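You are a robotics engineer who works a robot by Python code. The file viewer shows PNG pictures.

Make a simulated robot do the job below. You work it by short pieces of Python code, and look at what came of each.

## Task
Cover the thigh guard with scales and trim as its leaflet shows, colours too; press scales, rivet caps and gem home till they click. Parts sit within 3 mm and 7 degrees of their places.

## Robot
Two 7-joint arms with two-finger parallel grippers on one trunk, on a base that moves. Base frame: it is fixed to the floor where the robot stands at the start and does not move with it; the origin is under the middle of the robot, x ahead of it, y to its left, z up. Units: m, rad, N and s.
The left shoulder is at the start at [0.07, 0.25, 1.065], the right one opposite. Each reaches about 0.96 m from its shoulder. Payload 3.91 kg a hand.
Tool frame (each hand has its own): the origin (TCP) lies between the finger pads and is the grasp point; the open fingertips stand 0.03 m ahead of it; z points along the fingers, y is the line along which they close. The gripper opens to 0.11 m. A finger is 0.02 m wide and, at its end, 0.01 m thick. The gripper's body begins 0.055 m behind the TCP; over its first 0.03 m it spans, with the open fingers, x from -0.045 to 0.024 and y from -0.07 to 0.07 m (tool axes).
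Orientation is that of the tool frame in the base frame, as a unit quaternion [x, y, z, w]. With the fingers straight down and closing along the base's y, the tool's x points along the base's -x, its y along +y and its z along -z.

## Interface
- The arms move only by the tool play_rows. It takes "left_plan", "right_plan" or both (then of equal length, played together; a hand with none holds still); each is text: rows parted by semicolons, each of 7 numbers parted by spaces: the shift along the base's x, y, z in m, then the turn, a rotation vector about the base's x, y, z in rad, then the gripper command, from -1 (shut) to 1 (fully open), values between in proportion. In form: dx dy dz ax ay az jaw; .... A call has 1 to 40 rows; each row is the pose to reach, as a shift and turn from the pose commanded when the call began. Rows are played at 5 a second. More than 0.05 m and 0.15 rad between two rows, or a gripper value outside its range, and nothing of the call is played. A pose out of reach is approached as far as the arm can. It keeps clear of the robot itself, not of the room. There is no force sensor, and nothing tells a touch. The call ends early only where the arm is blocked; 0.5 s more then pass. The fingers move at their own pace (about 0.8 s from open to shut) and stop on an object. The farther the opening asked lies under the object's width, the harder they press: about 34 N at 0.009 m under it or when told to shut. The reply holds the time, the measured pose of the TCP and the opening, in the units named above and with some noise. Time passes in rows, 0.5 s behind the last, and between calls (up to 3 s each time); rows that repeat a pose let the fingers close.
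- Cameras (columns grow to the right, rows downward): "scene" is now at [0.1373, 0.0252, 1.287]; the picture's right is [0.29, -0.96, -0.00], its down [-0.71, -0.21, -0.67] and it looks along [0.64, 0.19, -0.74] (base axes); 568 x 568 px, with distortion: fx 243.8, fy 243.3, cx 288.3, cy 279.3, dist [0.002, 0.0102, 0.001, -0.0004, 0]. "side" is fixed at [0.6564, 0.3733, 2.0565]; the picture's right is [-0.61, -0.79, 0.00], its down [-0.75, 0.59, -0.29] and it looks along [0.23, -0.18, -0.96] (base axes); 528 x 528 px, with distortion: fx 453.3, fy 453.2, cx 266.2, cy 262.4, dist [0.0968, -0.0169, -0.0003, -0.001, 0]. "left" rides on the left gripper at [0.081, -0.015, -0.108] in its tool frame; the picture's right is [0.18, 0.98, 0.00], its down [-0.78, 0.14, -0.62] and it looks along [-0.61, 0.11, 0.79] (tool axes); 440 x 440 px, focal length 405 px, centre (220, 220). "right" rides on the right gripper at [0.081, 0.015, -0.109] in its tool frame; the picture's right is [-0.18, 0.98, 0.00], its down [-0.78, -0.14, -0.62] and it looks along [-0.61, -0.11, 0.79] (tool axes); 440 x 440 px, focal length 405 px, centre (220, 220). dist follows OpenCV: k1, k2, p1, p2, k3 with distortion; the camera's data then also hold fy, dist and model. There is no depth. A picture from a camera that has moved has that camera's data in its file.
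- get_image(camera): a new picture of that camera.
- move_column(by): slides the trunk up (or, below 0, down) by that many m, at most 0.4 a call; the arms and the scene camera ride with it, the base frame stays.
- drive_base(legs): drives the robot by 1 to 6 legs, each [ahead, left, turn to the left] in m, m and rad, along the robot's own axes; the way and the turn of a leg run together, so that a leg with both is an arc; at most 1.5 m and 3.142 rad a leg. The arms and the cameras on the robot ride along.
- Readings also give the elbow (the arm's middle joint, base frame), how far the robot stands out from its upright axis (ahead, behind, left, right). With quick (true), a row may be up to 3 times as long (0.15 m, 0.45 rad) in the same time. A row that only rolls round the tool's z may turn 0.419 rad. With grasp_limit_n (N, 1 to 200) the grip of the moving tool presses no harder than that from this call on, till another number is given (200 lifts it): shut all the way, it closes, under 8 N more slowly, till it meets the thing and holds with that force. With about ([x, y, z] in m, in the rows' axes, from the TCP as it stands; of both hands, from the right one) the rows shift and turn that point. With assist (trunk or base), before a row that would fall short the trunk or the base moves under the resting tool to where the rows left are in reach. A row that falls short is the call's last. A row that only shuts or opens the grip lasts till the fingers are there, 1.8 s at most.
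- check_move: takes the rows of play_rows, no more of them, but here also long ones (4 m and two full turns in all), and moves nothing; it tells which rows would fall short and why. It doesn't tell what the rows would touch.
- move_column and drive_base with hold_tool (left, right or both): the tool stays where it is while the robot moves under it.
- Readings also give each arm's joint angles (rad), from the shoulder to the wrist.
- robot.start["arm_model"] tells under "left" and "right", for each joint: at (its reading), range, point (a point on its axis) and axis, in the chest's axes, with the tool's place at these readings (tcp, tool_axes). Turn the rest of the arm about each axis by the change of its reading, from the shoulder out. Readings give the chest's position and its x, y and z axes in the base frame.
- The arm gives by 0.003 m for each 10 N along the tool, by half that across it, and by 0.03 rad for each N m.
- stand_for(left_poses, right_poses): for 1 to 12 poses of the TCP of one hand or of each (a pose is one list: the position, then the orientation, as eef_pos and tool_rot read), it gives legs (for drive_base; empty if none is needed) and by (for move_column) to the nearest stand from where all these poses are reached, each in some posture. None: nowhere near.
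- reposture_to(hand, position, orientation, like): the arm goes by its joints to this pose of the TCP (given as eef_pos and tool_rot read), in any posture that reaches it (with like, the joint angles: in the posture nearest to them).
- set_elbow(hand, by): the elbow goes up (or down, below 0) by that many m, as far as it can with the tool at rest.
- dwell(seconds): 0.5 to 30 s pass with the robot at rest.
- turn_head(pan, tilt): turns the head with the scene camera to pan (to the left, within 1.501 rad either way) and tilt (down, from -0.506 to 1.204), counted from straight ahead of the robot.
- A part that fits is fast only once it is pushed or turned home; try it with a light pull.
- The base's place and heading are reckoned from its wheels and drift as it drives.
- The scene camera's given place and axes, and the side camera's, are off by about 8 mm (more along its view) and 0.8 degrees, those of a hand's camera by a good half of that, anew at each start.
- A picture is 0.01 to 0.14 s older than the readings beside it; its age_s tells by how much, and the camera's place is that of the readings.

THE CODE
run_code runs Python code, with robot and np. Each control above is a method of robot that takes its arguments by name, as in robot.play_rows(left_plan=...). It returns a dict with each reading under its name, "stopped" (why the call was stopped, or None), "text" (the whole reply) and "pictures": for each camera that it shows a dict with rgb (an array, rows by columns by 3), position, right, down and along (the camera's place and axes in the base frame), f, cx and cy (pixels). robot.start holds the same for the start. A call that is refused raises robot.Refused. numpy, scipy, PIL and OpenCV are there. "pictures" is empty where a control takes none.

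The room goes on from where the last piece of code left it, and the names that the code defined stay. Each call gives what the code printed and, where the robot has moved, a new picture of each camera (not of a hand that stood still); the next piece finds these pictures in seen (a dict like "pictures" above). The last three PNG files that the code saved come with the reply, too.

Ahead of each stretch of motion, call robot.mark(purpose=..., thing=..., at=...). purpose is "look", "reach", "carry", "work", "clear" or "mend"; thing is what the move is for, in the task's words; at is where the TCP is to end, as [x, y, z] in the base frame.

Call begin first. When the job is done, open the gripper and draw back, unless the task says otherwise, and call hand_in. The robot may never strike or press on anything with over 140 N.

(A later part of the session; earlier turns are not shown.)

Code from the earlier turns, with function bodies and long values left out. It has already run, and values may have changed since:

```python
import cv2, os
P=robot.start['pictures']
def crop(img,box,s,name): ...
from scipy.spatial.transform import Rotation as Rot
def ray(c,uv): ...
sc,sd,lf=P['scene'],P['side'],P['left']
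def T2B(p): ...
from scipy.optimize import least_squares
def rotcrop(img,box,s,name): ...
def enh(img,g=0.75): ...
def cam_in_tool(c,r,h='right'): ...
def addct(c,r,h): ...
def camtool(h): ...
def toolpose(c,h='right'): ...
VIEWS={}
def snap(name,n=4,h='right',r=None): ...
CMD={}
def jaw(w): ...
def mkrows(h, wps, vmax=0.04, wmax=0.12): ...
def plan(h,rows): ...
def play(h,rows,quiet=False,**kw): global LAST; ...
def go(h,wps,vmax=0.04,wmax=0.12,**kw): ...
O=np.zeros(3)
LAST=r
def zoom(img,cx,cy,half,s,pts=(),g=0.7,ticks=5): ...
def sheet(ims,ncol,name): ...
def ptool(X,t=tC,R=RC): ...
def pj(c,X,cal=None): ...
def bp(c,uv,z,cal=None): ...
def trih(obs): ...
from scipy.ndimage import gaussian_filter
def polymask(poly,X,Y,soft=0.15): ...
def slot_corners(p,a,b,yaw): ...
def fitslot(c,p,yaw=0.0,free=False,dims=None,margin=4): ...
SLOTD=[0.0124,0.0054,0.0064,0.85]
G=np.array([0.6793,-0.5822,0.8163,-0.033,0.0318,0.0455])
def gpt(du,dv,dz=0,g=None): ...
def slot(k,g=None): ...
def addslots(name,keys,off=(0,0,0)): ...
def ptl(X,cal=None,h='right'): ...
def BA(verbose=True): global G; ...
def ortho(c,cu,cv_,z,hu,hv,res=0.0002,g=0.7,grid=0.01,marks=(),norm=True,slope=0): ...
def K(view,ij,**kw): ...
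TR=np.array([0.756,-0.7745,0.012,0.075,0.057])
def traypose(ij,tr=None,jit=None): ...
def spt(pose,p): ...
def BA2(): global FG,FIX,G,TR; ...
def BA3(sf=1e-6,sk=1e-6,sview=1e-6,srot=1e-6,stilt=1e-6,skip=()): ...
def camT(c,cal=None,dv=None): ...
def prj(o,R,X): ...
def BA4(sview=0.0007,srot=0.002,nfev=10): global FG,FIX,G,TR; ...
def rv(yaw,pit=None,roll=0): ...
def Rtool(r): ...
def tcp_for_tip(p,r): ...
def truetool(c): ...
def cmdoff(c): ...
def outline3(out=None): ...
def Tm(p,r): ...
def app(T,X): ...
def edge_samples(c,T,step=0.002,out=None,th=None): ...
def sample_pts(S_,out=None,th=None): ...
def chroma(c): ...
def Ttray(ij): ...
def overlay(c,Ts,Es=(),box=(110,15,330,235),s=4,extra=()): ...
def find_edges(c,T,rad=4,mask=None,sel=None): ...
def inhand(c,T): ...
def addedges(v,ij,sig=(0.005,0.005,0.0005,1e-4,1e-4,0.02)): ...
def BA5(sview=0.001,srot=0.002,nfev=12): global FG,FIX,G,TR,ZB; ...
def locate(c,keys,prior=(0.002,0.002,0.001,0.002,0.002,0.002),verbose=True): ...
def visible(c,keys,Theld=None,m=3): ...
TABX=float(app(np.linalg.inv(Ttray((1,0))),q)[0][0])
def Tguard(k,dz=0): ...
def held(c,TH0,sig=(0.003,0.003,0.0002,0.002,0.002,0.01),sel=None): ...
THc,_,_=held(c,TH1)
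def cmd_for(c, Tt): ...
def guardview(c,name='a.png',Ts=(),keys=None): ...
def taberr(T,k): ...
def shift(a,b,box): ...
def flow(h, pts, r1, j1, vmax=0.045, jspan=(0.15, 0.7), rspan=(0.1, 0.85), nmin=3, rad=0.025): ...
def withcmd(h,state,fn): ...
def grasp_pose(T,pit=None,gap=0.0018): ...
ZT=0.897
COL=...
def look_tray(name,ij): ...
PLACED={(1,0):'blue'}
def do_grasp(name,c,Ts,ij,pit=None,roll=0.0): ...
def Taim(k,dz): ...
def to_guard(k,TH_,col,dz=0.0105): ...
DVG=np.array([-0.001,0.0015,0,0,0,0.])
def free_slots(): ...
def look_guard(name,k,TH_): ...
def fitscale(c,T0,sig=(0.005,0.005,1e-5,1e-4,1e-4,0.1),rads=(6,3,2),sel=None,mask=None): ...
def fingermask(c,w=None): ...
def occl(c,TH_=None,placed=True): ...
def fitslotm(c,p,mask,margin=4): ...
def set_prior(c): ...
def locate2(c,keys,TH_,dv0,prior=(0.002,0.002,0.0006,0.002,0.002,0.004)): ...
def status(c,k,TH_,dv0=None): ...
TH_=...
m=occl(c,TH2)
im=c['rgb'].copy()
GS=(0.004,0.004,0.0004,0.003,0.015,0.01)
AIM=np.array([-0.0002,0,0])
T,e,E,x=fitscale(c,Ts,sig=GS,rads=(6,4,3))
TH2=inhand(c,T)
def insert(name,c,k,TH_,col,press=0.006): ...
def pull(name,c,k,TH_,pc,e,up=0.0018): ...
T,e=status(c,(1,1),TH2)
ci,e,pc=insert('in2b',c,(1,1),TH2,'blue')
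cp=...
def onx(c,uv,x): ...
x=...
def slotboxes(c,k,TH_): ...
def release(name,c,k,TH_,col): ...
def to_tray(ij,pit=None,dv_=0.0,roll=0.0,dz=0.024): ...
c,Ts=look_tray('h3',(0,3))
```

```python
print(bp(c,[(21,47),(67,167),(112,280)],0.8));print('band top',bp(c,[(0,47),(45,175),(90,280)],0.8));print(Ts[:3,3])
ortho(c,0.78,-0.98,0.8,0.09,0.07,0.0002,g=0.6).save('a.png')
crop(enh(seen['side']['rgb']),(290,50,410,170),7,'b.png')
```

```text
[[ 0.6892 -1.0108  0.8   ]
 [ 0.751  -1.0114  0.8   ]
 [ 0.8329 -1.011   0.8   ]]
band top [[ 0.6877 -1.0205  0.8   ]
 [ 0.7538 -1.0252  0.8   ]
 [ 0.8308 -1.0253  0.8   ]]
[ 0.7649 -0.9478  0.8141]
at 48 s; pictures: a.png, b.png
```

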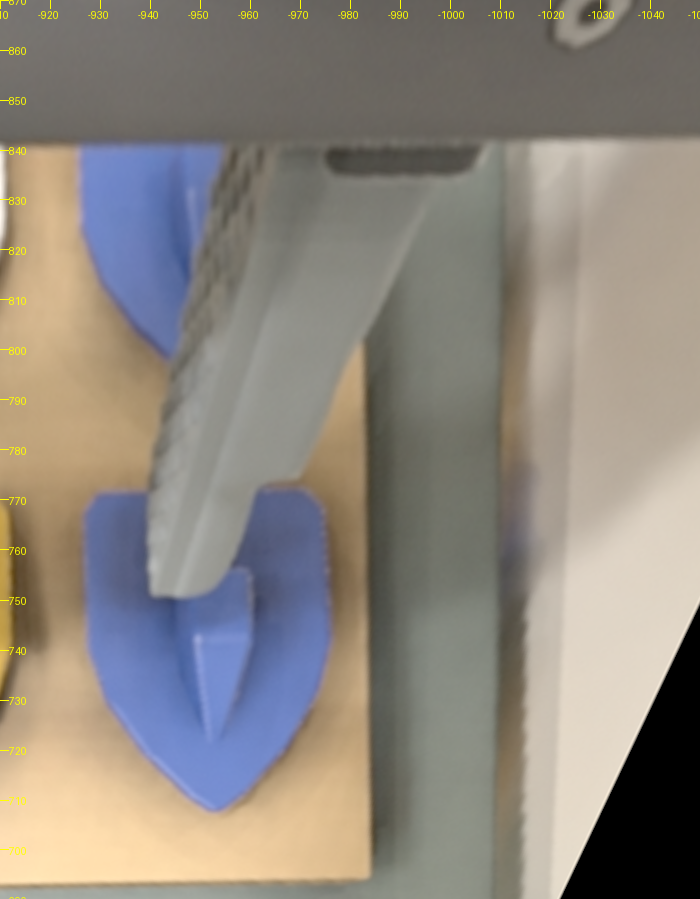

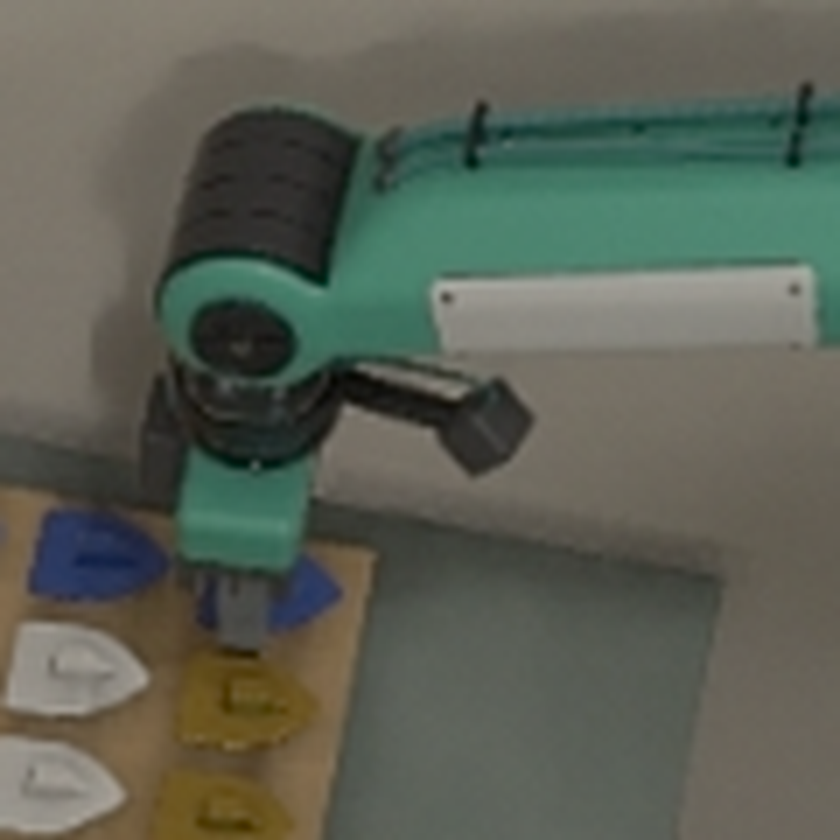

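```python
def do_grasp(name,c,Ts,ij,pit=None,roll=0.0):
    h='right';Tg=grasp_pose(Ts,pit)
    if roll:
        tip=Tg[:3,3]+0.0297*Tg[:3,2];Rr=Rot.from_rotvec(roll*Ts[:3,0]).as_matrix();R=Rr@Tg[:3,:3];Tg=Tm(tip-0.0297*R[:,2],R)
    pc,rc_=cmd_for(c,Tg);p0,r0,j0=CMD[h];Rc=Rot.from_rotvec(rc_);dz=p0[2]-pc[2];pc[2]=Tg[:3,3][2]-0.001
    dz=p0[2]-pc[2];rows=[]
    if np.linalg.norm((pc-p0)[:2])>0.006: rows=[(0.4*p0+0.6*(pc+[0,0,dz*0.9]),Rc,j0),(pc+[0,0,dz*0.8],Rc,j0)]
    rows+=[(pc+[0,0,dz*0.55],Rc,j0),(pc+[0,0,dz*0.15],Rc,j0),(pc,Rc,j0),(pc,Rc,j0),(pc,Rc,-1)]
    play(h,rows)
    g=snap(name,5);p,R=truetool(g)
    # prior: scale centred between the pads, at the tray's height
    T0=Ts@Tm(O,[roll*0.5,0,0]);loc=app(np.linalg.inv(T0),p+0.033*R[:,2])[0];T0=T0@Tm([0,loc[1],0],O)
    T,e,E,x=fitscale(g,T0,sig=GS,rads=(6,4,3));TH_=inhand(g,T)
    print('w',LAST['right_grip_width'],'moved',np.round(x*1000,2),'err',round(e,2),len(E),'tab in tool',np.round(app(TH_,[TABX,0,-0.006])[0]*1000,2),'rot',np.round(Rot.from_matrix(TH_[:3,:3]@THc[:3,:3].T).as_rotvec(),3))
    overlay(g,[T],[E],box=(150,55,310,215),s=4).save('b.png')
    assert 0.009<LAST['right_grip_width']<0.012
    return g,TH_,T,E
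GOFF=np.array([0.0005,-0.0021,-0.0005])
def look_guard(name,k,TH_):
    c=snap(name,5);T,e=status(c,k,TH_);guardview(c,Ts=[T],keys=free_slots());return c,T,e
g,THs,T,E=do_grasp('grip3',c,Ts,(0,3),roll=-0.025)
to_guard((2,0),THs,'blue');c,T,e=look_guard('hv3',(2,0),THs);print('slip',shift(g,c,(208,95,242,160)))
```

```text
t 49.7 stopped None T [ 0.7442 -0.9483  0.8496] w 0.0105 elbow [ 0.413 -0.88   1.162] q [-0.09  1.36 -0.19  1.35  1.38 -1.34 -0.13] chest z 1.245
grip3 tool [ 0.7444 -0.9469  0.8493] rot [-0.0236  0.096   0.0235] cmd-meas [ 0.8024 -0.3047 -2.2031] [-0.0048  0.0018  0.0001]
w 0.0105 moved [ -0.92  -0.32   0.26   0.08 -10.53   7.13] err 0.16 66 tab in tool [-1.52 -0.22 40.94] rot [-0.008 -0.007  0.004]
t 53.9 stopped None T [ 0.6445 -0.6328  0.8698] w 0.01 elbow [ 0.505 -0.867  1.299] q [-0.92  1.86  0.18  2.25  1.29 -0.95  1.01] chest z 1.2452
hv3 tool [ 0.6451 -0.6325  0.8716] rot [-0.0081  0.108  -0.0301] cmd-meas [ 1.7979 -0.6673 -2.5816] [-0.0004 -0.001  -0.0002]
dv [-0.4   1.81 -1.44 -0.24  2.72  0.02] [((2, 1), 1.0, [0.0, 0.0]), ((2, 2), 0.4, [0.1, 0.4]), ((3, 2), 1.0, [-0.1, 0.1]), ((4, 0), 0.4, [0.1, -0.3]), ((4, 1), 1.0, [0.1, -0.2]), ((4, 2), 0.9, [-0.0, -0.1])]
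tab err mm [-2.4   0.3  10.96] rot [0.0001 0.0037 0.0002] cmd-true [ 2.53 -2.45 -0.95]
slip [ 0.26 -3.09  0.9 ]
at 54 s; pictures: scene, right, side, b.png, a.png
```

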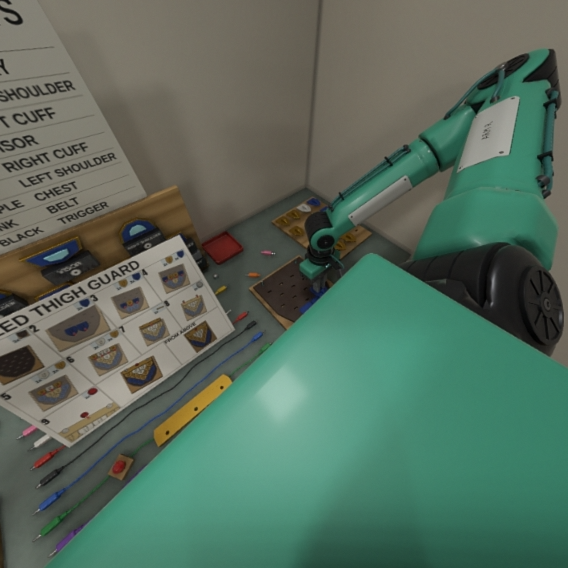

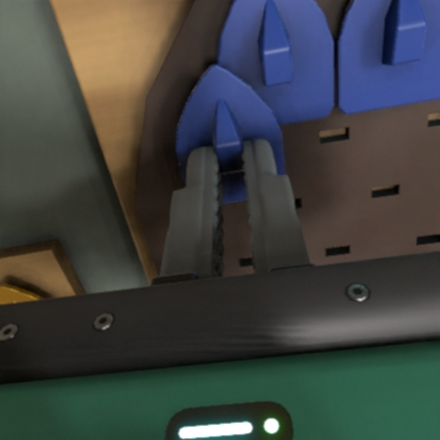

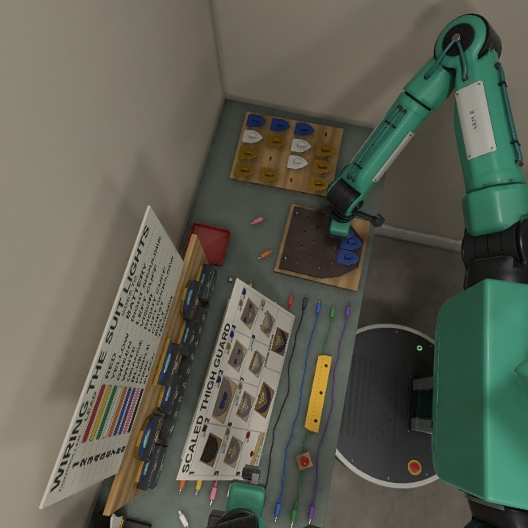

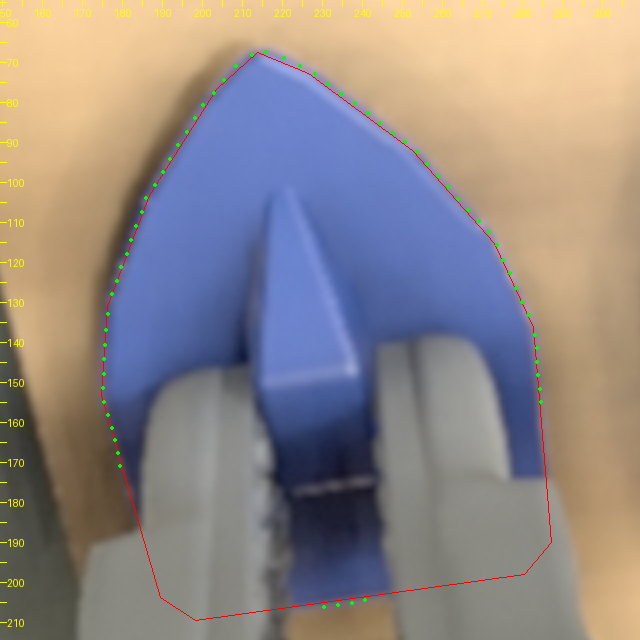

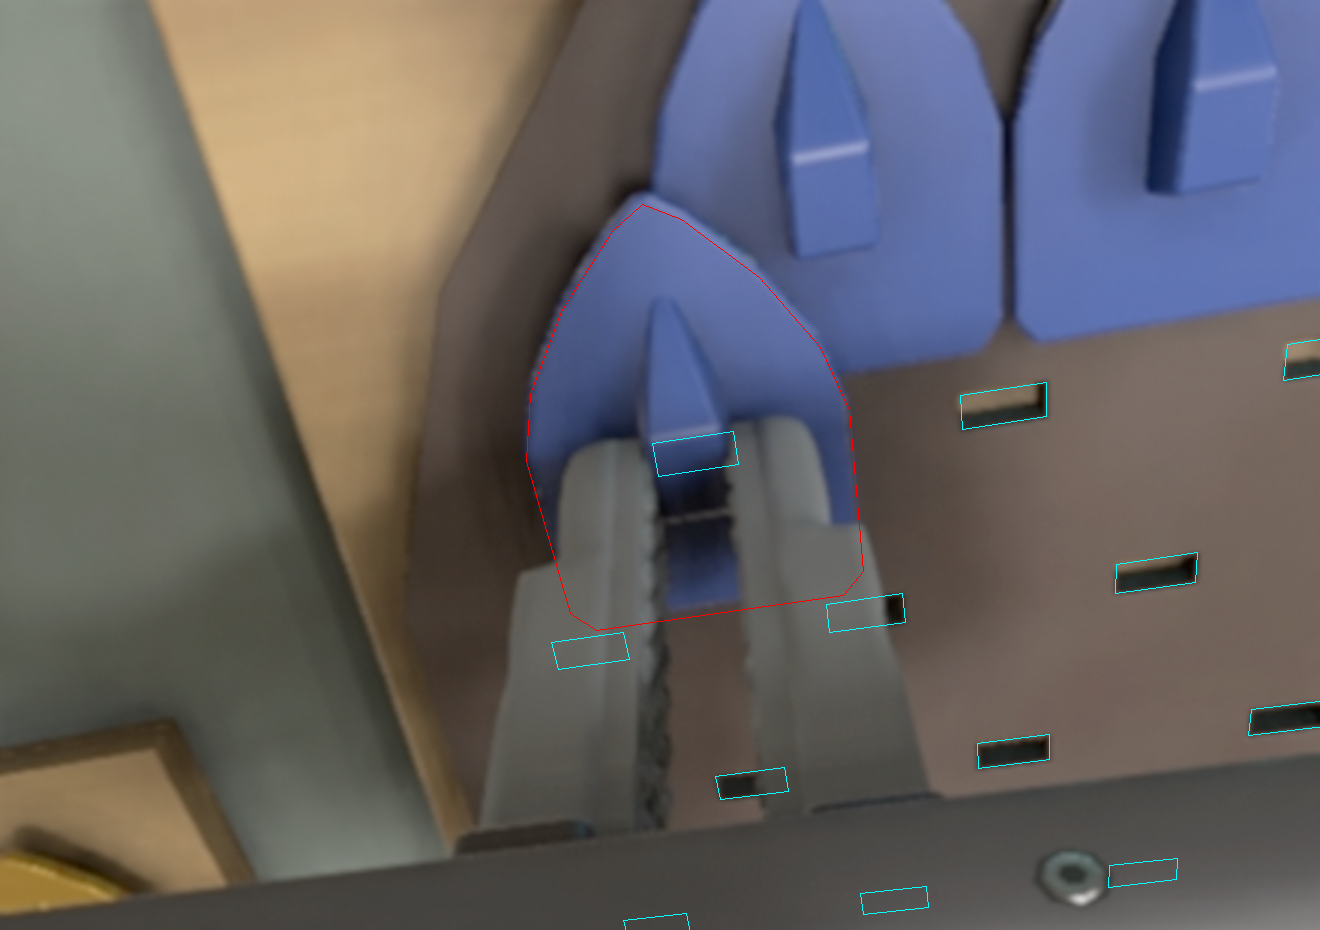

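```python
sheet([zoom(VIEWS[v]['rgbf'],230,135,80,6) for v in('grip3','hv3')],2,'a.png')
def sideshift(a,b,box):
    return shift({'rgbf':a['rgb'].astype(float)},{'rgbf':b['rgb'].astype(float)},box)
print('tray in side view',sideshift(P['side'],seen['side'],(226,160,262,186)),sideshift(P['side'],seen['side'],(243,108,290,135)),'guard',sideshift(P['side'],seen['side'],(272,255,300,280)))
p,R=truetool(c)
for sig in [(0.001,0.001,0.003,0.01,0.01,0.01),(0.003,0.001,0.003,0.01,0.03,0.01)]:
    T,e,E,x=fitscale(c,Tm(p,R)@THs@Tm([0,0,-0.002],O),sig=sig,rads=(6,4,3));print(np.round(x*1000,2),e,len(E),taberr(T,(2,0)))
overlay(c,[T],[E],box=(150,55,310,215),s=5).save('b.png')
```

```text
tray in side view [ 0.08 -0.19  0.99] [-0.04 -0.07  1.  ] guard [-0.11 -0.39  0.99]
[-0.67 -0.07  0.28 -3.48 -3.86 -8.33] 0.23766627475627733 54 (array([-3.0471,  0.1743,  9.2457]), array([-0.0034, -0.0001, -0.0081]))
[ -0.7   -0.06   0.1   -4.13 -16.92 -12.58] 0.31025932443326737 53 (array([-2.9689,  0.1631,  9.1139]), array([-0.0041, -0.0132, -0.0123]))
at 54 s; pictures: a.png, b.png
```

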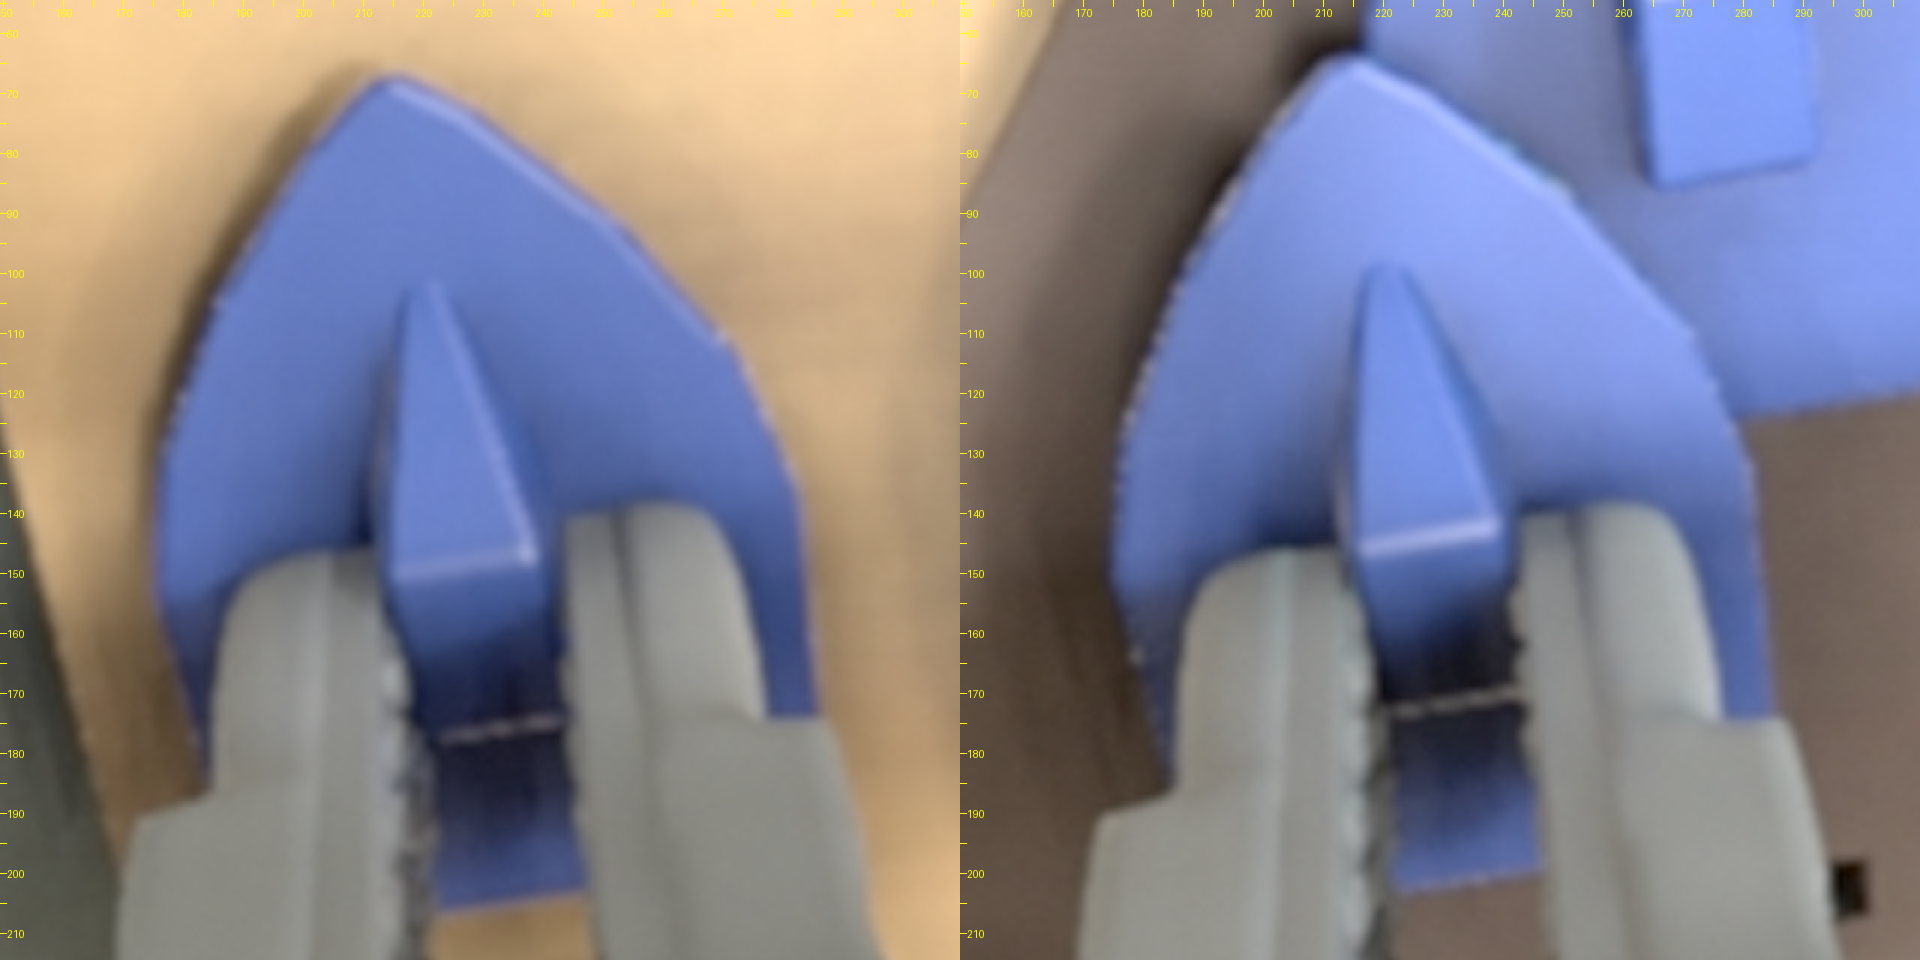

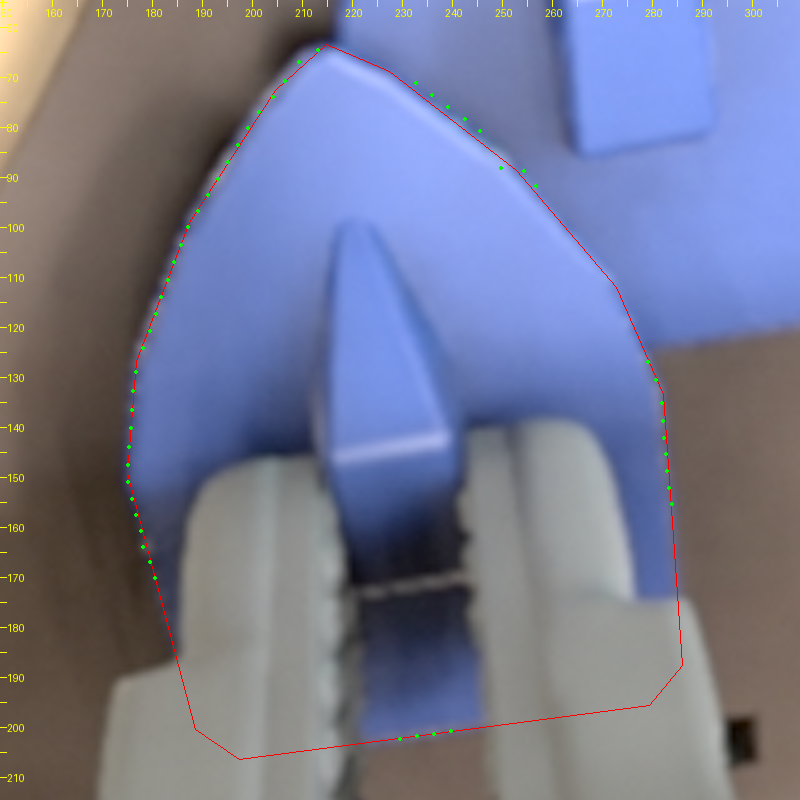

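```python
THs=Tm([0.0003,0,0.0027],O)@THs
def nudge(name,c,k,TH_,dz=0.0085):
    h='right';Tt=Taim(k,dz)@np.linalg.inv(TH_);pc,rc_=cmd_for(c,Tt);print('nudge',np.round((pc-CMD[h][0])*1000,2))
    play(h,[(pc,Rot.from_rotvec(rc_),-1)]);c2_=snap(name,4);T,e=status(c2_,k,TH_,c['dv']);guardview(c2_,Ts=[T],keys=free_slots());return c2_,T,e
T,e=status(c,(2,0),THs)
c,T,e=nudge('hv3b',c,(2,0),THs)
if np.abs(e[:2]).max()<1.5:
    ci,e,pc=insert('in3b',c,(2,0),THs,'blue');print('slip',shift(c,ci,(208,95,242,160)))
    if abs(e[2])<1.8: cp,e2=pull('pull3',ci,(2,0),THs,pc,e,up=0.001)
```

```text
dv [-0.4   1.81 -1.44 -0.24  2.72  0.02] [((2, 1), 1.0, [0.0, 0.0]), ((2, 2), 0.4, [0.1, 0.4]), ((3, 2), 1.0, [-0.1, 0.1]), ((4, 0), 0.4, [0.1, -0.3]), ((4, 1), 1.0, [0.1, -0.2]), ((4, 2), 0.9, [-0.0, -0.1])]
tab err mm [-3.    0.27  8.31] rot [0.0001 0.0037 0.0002] cmd-true [ 2.53 -2.45 -0.95]
nudge [ 2.62 -0.34  0.21]
t 54.5 stopped None T [ 0.647  -0.6327  0.869 ] w 0.01 elbow [ 0.507 -0.866  1.301] q [-0.92  1.86  0.19  2.25  1.3  -0.95  1.01] chest z 1.2452
hv3b tool [ 0.6465 -0.6328  0.8702] rot [-0.0091  0.1091 -0.0314] cmd-meas [ 3.0611 -0.737  -0.9615] [ 0.0006 -0.0059  0.0008]
dv [ 0.17  1.12 -0.78  0.29  1.17  0.05] [((2, 1), 1.0, [-0.1, -0.1]), ((3, 2), 1.0, [-0.0, 0.1]), ((4, 0), 0.4, [-0.1, -0.0]), ((4, 1), 1.0, [0.1, 0.1]), ((4, 2), 0.8, [0.1, 0.1])]
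tab err mm [-0.84 -0.59  7.66] rot [-0.0005  0.0033 -0.001 ] cmd-true [ 3.04 -1.9  -0.09]
correction mm [ 0.51  0.55 -7.65]
t 56.0 stopped None T [ 0.6488 -0.6328  0.8614] w 0.01 elbow [ 0.518 -0.862  1.3  ] q [-0.97  1.89  0.21  2.23  1.29 -0.92  1.02] chest z 1.2447
in3b tool [ 0.6468 -0.6328  0.8631] rot [-0.0119  0.1084 -0.0303] cmd-meas [ 3.2011 -0.1696 -7.5353] [ 0.0038 -0.0084  0.0007]
dv [ 0.32  1.72 -0.76  0.54  1.43  0.84] [((2, 1), 1.0, [-0.0, 0.0]), ((3, 2), 1.0, [0.0, 0.1]), ((4, 0), 0.4, [-0.2, -0.0]), ((4, 1), 1.0, [0.0, -0.0]), ((4, 2), 0.6, [0.1, -0.3])]
tab err mm [-0.34 -0.03  0.59] rot [-0.003   0.0028  0.0011] cmd-true [ 3.05 -2.02 -6.67]
slip [-0.21  0.36  0.99]
t 56.6 stopped None T [ 0.6488 -0.6331  0.8614] w 0.01 elbow [ 0.514 -0.866  1.299] q [-0.96  1.87  0.2   2.24  1.28 -0.92  1.02] chest z 1.243
pull3 tool [ 0.648  -0.6336  0.8618] rot [-0.0088  0.1047 -0.0295] cmd-meas [2.0956 0.5536 1.363 ] [ 0.0006 -0.0047 -0.0001]
dv [-0.74  2.23  0.09  1.5   0.49 -0.68] [((2, 1), 1.0, [-0.0, -0.0]), ((3, 2), 1.0, [0.1, 0.1]), ((4, 0), 0.4, [-0.4, 0.0]), ((4, 1), 1.0, [-0.1, -0.0]), ((4, 2), 0.6, [0.2, -0.0])]
tab err mm [ 0.02 -0.03  0.17] rot [ 0.0012 -0.0018  0.0002] cmd-true [ 2.9  -1.81  1.33]
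picture shift at slots [[0.33, -0.61, 0.99], [0.14, -0.89, 1.0], [0.26, -0.73, 1.0]] scale [-0.03  0.04  1.  ]
at 57 s; pictures: scene, right, side, a.png
```

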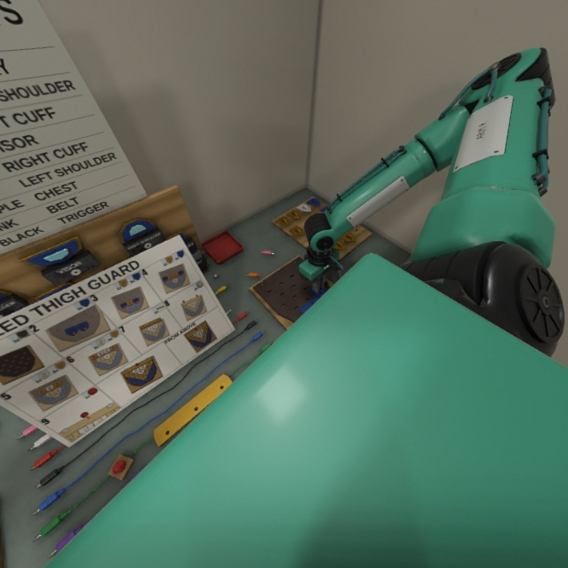

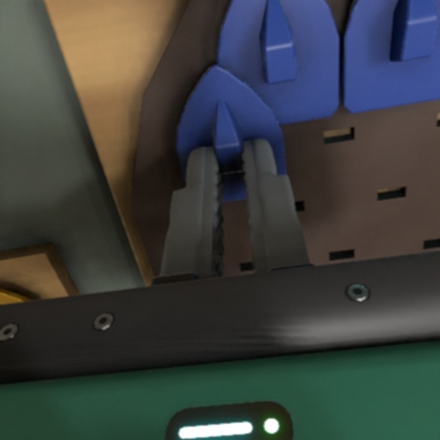

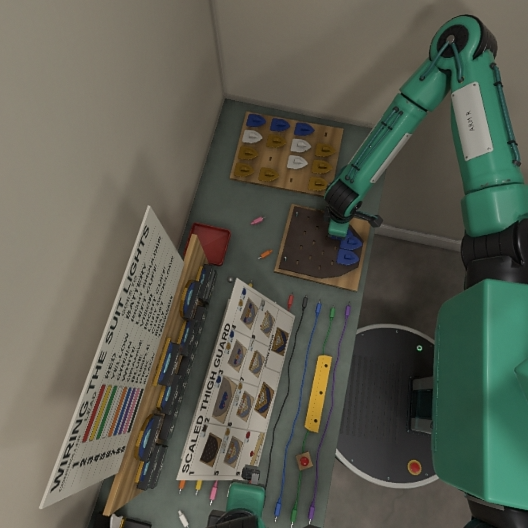

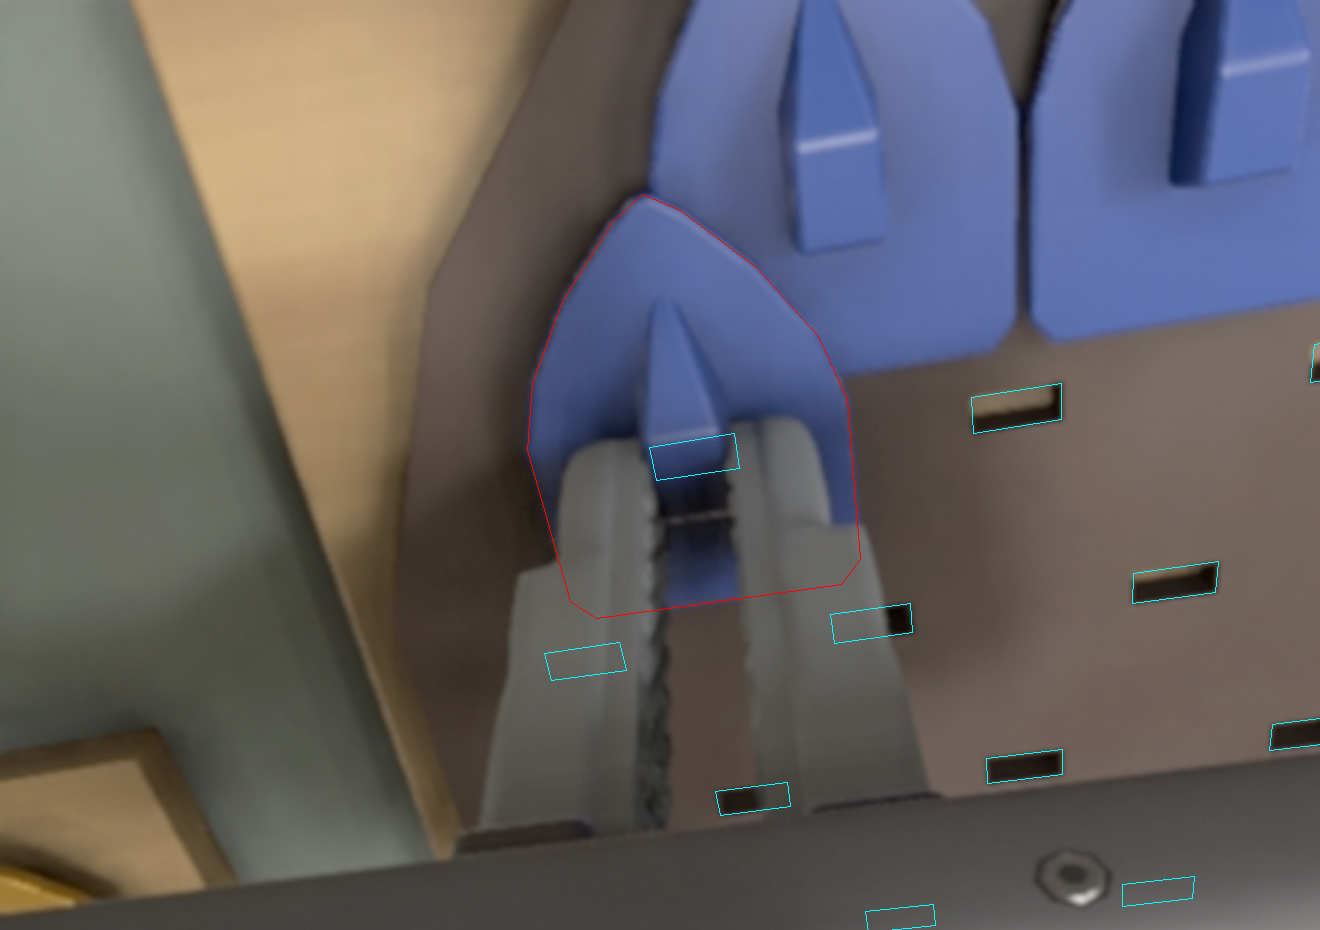

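```python
def release(name,c,k,TH_,col):
    h='right';p0,r0,_=CMD[h];jo=jaw(0.026)
    robot.mark(purpose='clear',thing=col+' scale',at=list(T2B([p0[0],p0[1],ZT])))
    play(h,[(p0,Rot.from_rotvec(r0),jo)]*2);c2_=snap(name,4)
    sh=[s for s in [shift(c,c2_,b) for b in slotboxes(c,k,TH_)] if s is not None];ss=shift(c,c2_,(205,95,240,150))
    print('after release: shift at slots',[s.tolist() for s in sh],'scale',ss)
    PLACED[k]=col;return c2_,sh,ss
cr,sh,ss=release('rel3',cp,(2,0),THs,'blue')
if ss is not None and ss[1]<-1.2:
    r=to_tray((0,0));c,Ts=look_tray('h4',(0,0))
```

```text
t 57.5 stopped None T [ 0.6478 -0.6334  0.8635] w 0.0262 elbow [ 0.513 -0.864  1.299] q [-0.96  1.87  0.2   2.24  1.27 -0.92  1.03] chest z 1.2433
rel3 tool [ 0.6481 -0.6339  0.8636] rot [-0.0129  0.0969 -0.0299] cmd-meas [ 1.9977  0.9169 -0.4529] [0.0047 0.0031 0.0003]
after release: shift at slots [[-0.19, -1.05, 1.0], [-0.25, -1.3, 1.0]] scale [ 0.07 -0.4   0.98]
at 57 s; pictures: scene, right, side
```

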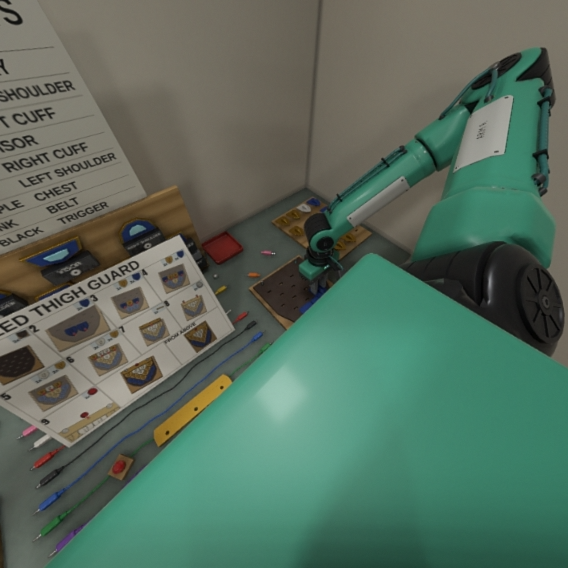

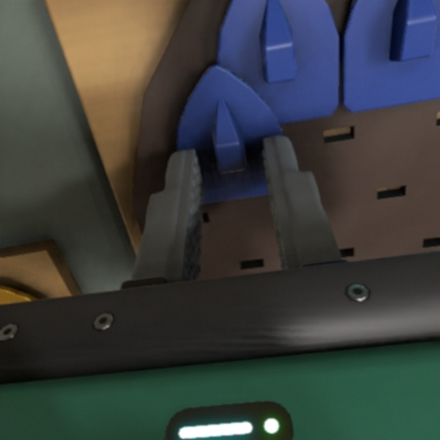

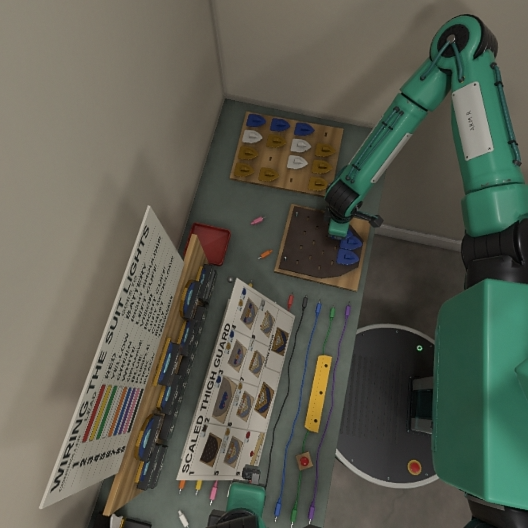

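```python
def relmove(a,b,k,TH_,zs=None):
    # camera motion between two close pictures from textured spots on the guard; returns the shift of the held point
    A=gaussian_filter(a['rgbf'].mean(2),0.8).astype(np.float32);B=gaussian_filter(b['rgbf'].mean(2),0.8).astype(np.float32)
    m=occl(a,TH_,False)|occl(b,TH_,False);m=cv2.dilate(m.astype(np.uint8),np.ones((17,17),np.uint8))>0
    m[:9]=1;m[:,:9]=1;m[:,-9:]=1
    X=[]
    for q in free_slots():
        if q!=k:X+=[gpt(0,0)*0+slot(q)+d for d in(np.array([0.002,0.0062,0]),np.array([0.002,-0.0062,0]))]
    for q in PLACED:
        if q!=k:X+=list(app(Tguard(q),[[-0.033,0.0046,0.015],[-0.033,-0.0046,0.015],[-0.02,0.005,0.0117],[-0.02,-0.005,0.0117],[-0.061,0,0.007],[-0.001,0.02,0],[-0.001,-0.02,0]]))
    X+=EXTRA();X=np.array(X);uv=pj(a,X);ok=[(0<=p[0]<440 and 0<=p[1]<440 and not m[int(p[1]),int(p[0])]) for p in uv];X,uv=X[ok],uv[ok];D=[];keep=[]
    for i,p in enumerate(uv):
        x0,y0=int(p[0])-7,int(p[1])-7;T_=A[y0:y0+15,x0:x0+15];gy,gx=np.gradient(T_);M=np.array([[(gx*gx).sum(),(gx*gy).sum()],[(gx*gy).sum(),(gy*gy).sum()]])
        if np.linalg.eigvalsh(M)[0]<60:continue
        try:
            W=np.array([[1,0,x0],[0,1,y0]],np.float32);cc,W=cv2.findTransformECC(T_,B,W,cv2.MOTION_TRANSLATION,(3,100,1e-6),None,1)
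        except Exception:continue
        if cc>0.96:D.append([W[0,2]-x0,W[1,2]-y0]);keep.append(i)
    if len(keep)<3:print('too few spots',len(keep));return None
    X,uv,D=X[keep],uv[keep],np.array(D);o,R=camT(a);p,Rt=truetool(a);piv=p+0.035*Rt[:,2]
    def g(x):
        Rx=Rot.from_rotvec(x[3:]).as_matrix();return prj(Rx@(o-piv)+piv+x[:3],Rx@R,X)-uv-D
    s=least_squares(lambda x:np.r_[g(x).ravel()/0.1,x/np.array([0.003]*3+[0.006]*3)],np.zeros(6),x_scale=1e-3,loss='soft_l1',f_scale=1.5)
    sdv=np.sqrt(np.diag(np.linalg.inv(s.jac.T@s.jac)));print('  hand moved vs guard mm',np.round(s.x[:3]*1000,2),'mrad',np.round(s.x[3:]*1000,1),'sd z %.2f'%(sdv[2]*1000),'n',len(X),'rms %.2f'%g(s.x).std());return s.x
def EXTRA(): return []
relmove(VIEWS['in3b'],VIEWS['pull3'],(2,0),THs);relmove(VIEWS['pull3'],VIEWS['rel3'],(2,0),THs)
pl=PLACED.pop((2,0))
relmove(VIEWS['in2b'],VIEWS['pull2'],(1,1),TH2);relmove(VIEWS['pull2'],VIEWS['rel2'],(1,1),TH2);PLACED[(2,0)]=pl
```

```text
hand moved vs guard mm [ 0.14 -0.13 -0.17] mrad [ 4.4 -4.1 -1.4] sd z 0.11 n 13 rms 0.13
  hand moved vs guard mm [-0.05 -0.12  1.15] mrad [-4.8 -5.5 -1. ] sd z 0.13 n 13 rms 0.13
  hand moved vs guard mm [ 0.07 -0.04  0.01] mrad [ 2.3 -1.   0.8] sd z 0.22 n 8 rms 0.20
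  hand moved vs guard mm [0.52 0.46 2.74] mrad [ 4.8 -4.  -1.8] sd z 0.30 n 7 rms 0.22
at 57 s; pictures: none, as the robot has not moved
```

```python
def pull(name,c,k,TH_,pc,e,up=0.0015):
    h='right';p0,r0,_=CMD[h];Rc=Rot.from_rotvec(r0);zs=pc[2]+e[2]/1000
    play(h,[(np.array([p0[0],p0[1],zs-0.001]),Rc,-1),(np.array([p0[0],p0[1],zs+up]),Rc,-1)])
    c2_=snap(name,4);c2_['dv']=c['dv'].copy();print('pull:');x=relmove(c,c2_,k,TH_);print('  scale in hand',shift(c,c2_,(208,95,242,160)));return c2_,x
def release(name,c,k,TH_,col):
    h='right';p0,r0,_=CMD[h];jo=jaw(0.026)
    robot.mark(purpose='clear',thing=col+' scale',at=list(T2B([p0[0],p0[1],ZT])))
    play(h,[(p0,Rot.from_rotvec(r0),jo)]*2);c2_=snap(name,4);c2_['dv']=c['dv'].copy()
    print('release:');x=relmove(c,c2_,k,TH_);PLACED[k]=col;return c2_,x
ST={}
def fetch(n,ij,k,pit=None,roll=0.0):
    to_tray(ij,pit,roll=roll);c,Ts=look_tray('h%d'%n,ij)
    g,TH_,T,E=do_grasp('grip%d'%n,c,Ts,ij,pit,roll)
    to_guard(k,TH_,COL[ij]);c,T,e=look_guard('hv%d'%n,k,TH_);s=shift(g,c,(208,95,242,160));print('slip',s,'w',g['w'],c['w'])
    ST.update(n=n,ij=ij,k=k,TH=TH_,c=c,e=e,g=g,slip=s)
    return s is not None and np.abs(s[:2]).max()<0.9 and abs(g['w']-c['w'])<0.00035
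def seat():
    n,k,TH_,c,e=ST['n'],ST['k'],ST['TH'],ST['c'],ST['e'];col=COL[ST['ij']]
    if np.abs(e[:2]-AIM[:2]*1000).max()>2.0:
        c,T,e=nudge('hv%db'%n,c,k,TH_);ST.update(c=c,e=e)
    ci,e,pc=insert('in%db'%n,c,k,TH_,col);ST.update(ci=ci,ei=e,pc=pc);s=shift(c,ci,(208,95,242,160));print('slip in press',s)
    if abs(e[2])>1.6 or s is None or abs(s[1])>1.5: print('NOT SEATED?');return False
    cp,x=pull('pull%d'%n,ci,k,TH_,pc,e);ST.update(cp=cp)
    if x is None or x[2]>0.0006: print('CHECK THE PULL');return False
    cr,x=release('rel%d'%n,cp,k,TH_,col);ST.update(cr=cr);guardview(cr,keys=free_slots())
    return x is not None and x[2]>0.0006
if fetch(4,(0,0),(2,1)): print('latched',seat())
```

```text
t 60.0 stopped None T [ 0.7402 -0.7735  0.873 ] w 0.0262 elbow [ 0.481 -0.876  1.294] q [-0.81  1.8   0.17  1.82  1.62 -0.99  0.39] chest z 1.2441
h4 tool [ 0.7406 -0.7729  0.8725] rot [-0.0027  0.0968  0.0141] cmd-meas [-0.0456 -1.6016 -0.4639] [0.0019 0.0031 0.0022]
scale offset [ 0.45 -0.42 -0.03 -0.    0.   -8.06] err 0.25 75
t 61.5 stopped None T [ 0.7406 -0.7765  0.8486] w 0.0105 elbow [ 0.5   -0.866  1.296] q [-0.93  1.84  0.2   1.78  1.64 -0.9   0.39] chest z 1.2441
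grip4 tool [ 0.74   -0.776   0.8496] rot [-0.0012  0.1015  0.0056] cmd-meas [ 0.9582 -0.5229 -2.6154] [0.0028 0.0016 0.0037]
w 0.0105 moved [ -0.08  -0.36   0.08  -0.23 -11.26 -12.16] err 0.2 64 tab in tool [-2.71 -0.39 41.41] rot [-0.    -0.013  0.02 ]
t 64.3 stopped None T [ 0.6488 -0.5873  0.8727] w 0.0105 elbow [ 0.573 -0.83   1.326] q [-1.03  2.06  0.25  2.29  1.3  -0.83  1.2 ] chest z 1.2451
hv4 tool [ 0.6497 -0.5866  0.8735] rot [ 0.0011  0.1112 -0.0192] cmd-meas [-2.5311 -0.6721 -3.9353] [-0.001   0.0016  0.0048]
dv [-1.84  2.3  -1.06  0.92  1.83 -3.8 ] [((2, 2), 1.0, [-0.0, 0.1]), ((3, 0), 1.0, [0.1, -0.1]), ((3, 3), 1.0, [0.0, 0.0]), ((4, 1), 0.6, [0.1, -0.1]), ((4, 2), 1.0, [-0.1, -0.1])]
tab err mm [ 0.69  0.82 12.73] rot [ 0.0016  0.0002 -0.0087] cmd-true [-0.42 -2.81 -2.73]
slip [-0.13  0.14  0.89] w 0.0105 0.0105
correction mm [ -0.92  -0.71 -12.73]
t 65.8 stopped None T [ 0.6479 -0.5868  0.8592] w 0.0105 elbow [ 0.598 -0.815  1.334] q [-1.06  2.13  0.21  2.26  1.27 -0.75  1.24] chest z 1.2435
in4b tool [ 0.6477 -0.5872  0.8585] rot [-0.004   0.1147 -0.0083] cmd-meas [-1.4618 -0.7376 -7.6185] [ 0.002  -0.0021  0.0025]
dv [-0.68  2.4  -0.06  1.17  0.58 -6.37] [((2, 2), 1.0, [-0.0, 0.0]), ((3, 0), 1.0, [-0.1, -0.0]), ((3, 3), 1.0, [0.1, 0.0])]
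tab err mm [-0.09 -0.1  -1.22] rot [-0.0027  0.0025 -0.0001] cmd-true [-0.65 -2.83 -7.5 ]
slip in press [0.02 0.1  1.  ]
t 66.3 stopped None T [ 0.6479 -0.5868  0.8592] w 0.0105 elbow [ 0.598 -0.815  1.334] q [-1.06  2.13  0.21  2.27  1.27 -0.75  1.24] chest z 1.2439
pull4 tool [ 0.6478 -0.5872  0.8585] rot [-0.0037  0.116  -0.0085] cmd-meas [-1.533  -0.7348 -1.3702] [ 0.0017 -0.0034  0.0026]
pull:
  hand moved vs guard mm [-0.01 -0.01  0.03] mrad [ 1.   1.  -0.2] sd z 0.03 n 21 rms 0.10
  scale in hand [0.02 0.09 1.  ]
t 67.1 stopped None T [ 0.6474 -0.587   0.8593] w 0.0251 elbow [ 0.598 -0.813  1.334] q [-1.06  2.13  0.21  2.27  1.27 -0.75  1.24] chest z 1.2442
rel4 tool [ 0.6476 -0.587   0.8592] rot [-0.0046  0.1179 -0.0093] cmd-meas [-1.3221 -0.9184 -2.0588] [ 0.0027 -0.0053  0.0035]
release:
  hand moved vs guard mm [-0.6  -0.47  0.01] mrad [-1.2  1.7  1.5] sd z 0.05 n 20 rms 0.27
latched False
at 67 s; pictures: scene, right, side, b.png, a.png
```

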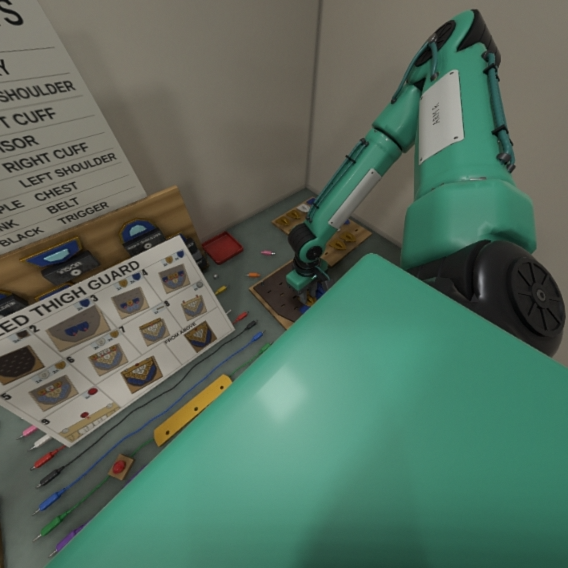

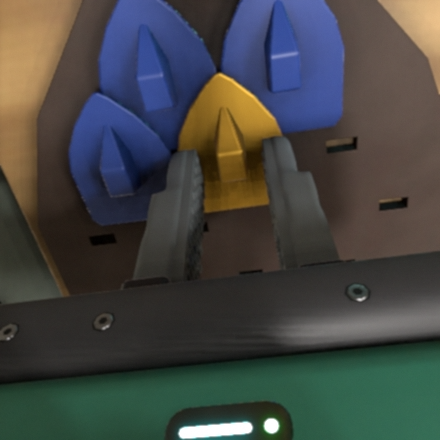

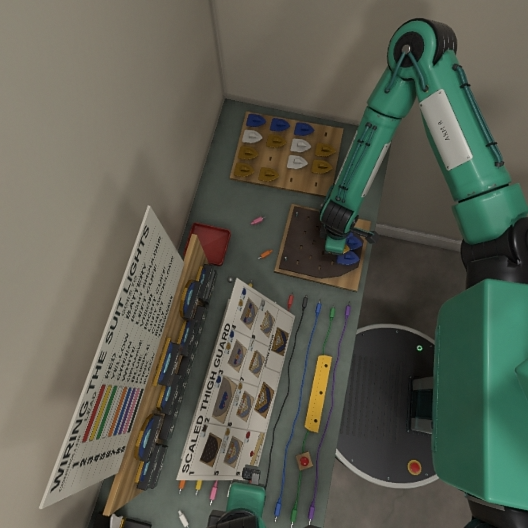

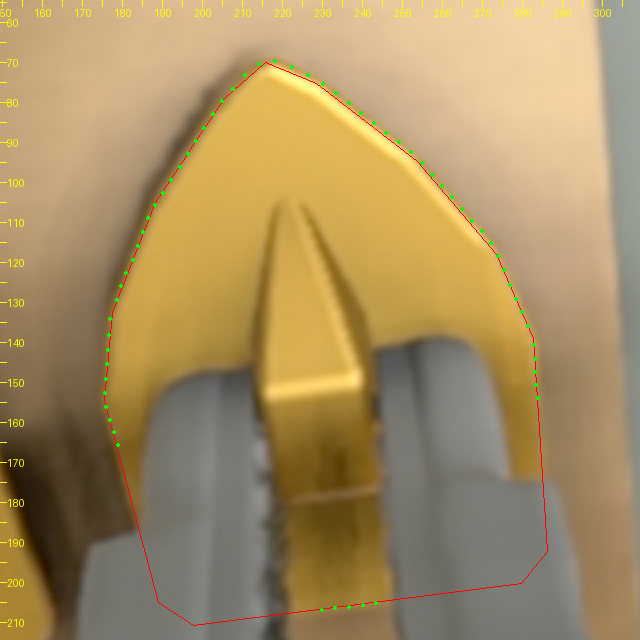

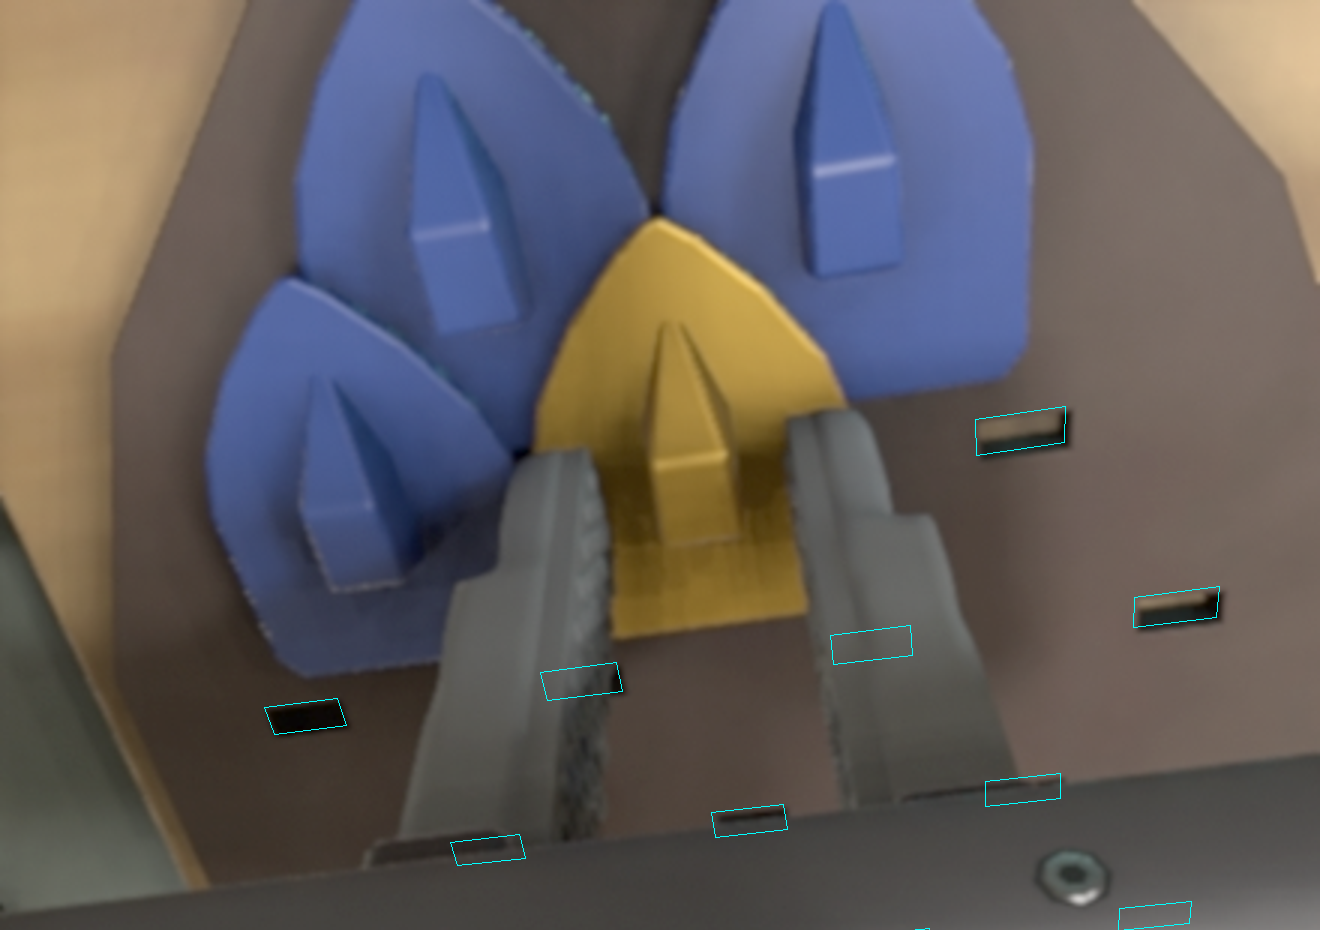

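```python
def pull(name,c,k,TH_,pc,e,up=0.0015,pre=()):
    h='right';p0,r0,_=CMD[h];Rc=Rot.from_rotvec(r0);zs=truetool(c)[0][2]
    play(h,list(pre)+[(np.array([p0[0],p0[1],zs-0.002]),Rc,-1),(np.array([p0[0],p0[1],zs+up]),Rc,-1)])
    c2_=snap(name,4);c2_['dv']=c['dv'].copy();print('pull:');x=relmove(c,c2_,k,TH_);print('  scale in hand',shift(c,c2_,(208,95,242,160)));return c2_,x
k=(2,1);PLACED.pop(k)
robot.mark(purpose='work',thing='gold scale',at=list(T2B(CMD['right'][0])))
p0,r0,_=CMD['right']
cp,x=pull('pull4b',ST['ci'],k,ST['TH'],None,None,up=0.002,pre=[(p0,Rot.from_rotvec(r0),-1)])
cr,x=release('rel4b',cp,k,ST['TH'],'gold')
```

```text
t 68.6 stopped None T [ 0.6453 -0.5884  0.8601] w 0.0104 elbow [ 0.596 -0.815  1.335] q [-1.05  2.12  0.2   2.28  1.26 -0.75  1.24] chest z 1.2441
pull4b tool [ 0.6451 -0.5893  0.8603] rot [-0.0017  0.1172 -0.0071] cmd-meas [1.196  1.3177 0.1004] [-0.0003 -0.0046  0.0013]
pull:
  hand moved vs guard mm [-0.62  0.06  0.25] mrad [ 5.6 -2.3  0.5] sd z 0.05 n 21 rms 0.30
  scale in hand [0.39 1.64 0.99]
t 70.2 stopped None T [ 0.6463 -0.5886  0.8601] w 0.0257 elbow [ 0.596 -0.812  1.335] q [-1.05  2.13  0.2   2.27  1.27 -0.75  1.23] chest z 1.2442
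rel4b tool [ 0.6457 -0.5889  0.8605] rot [-0.0031  0.1162 -0.0071] cmd-meas [ 0.5304  1.0039 -0.0861] [ 0.0012 -0.0036  0.0013]
release:
  hand moved vs guard mm [1.19 0.12 1.67] mrad [-3.7  3.4  0.7] sd z 0.06 n 15 rms 0.28
at 70 s; pictures: scene, side
```

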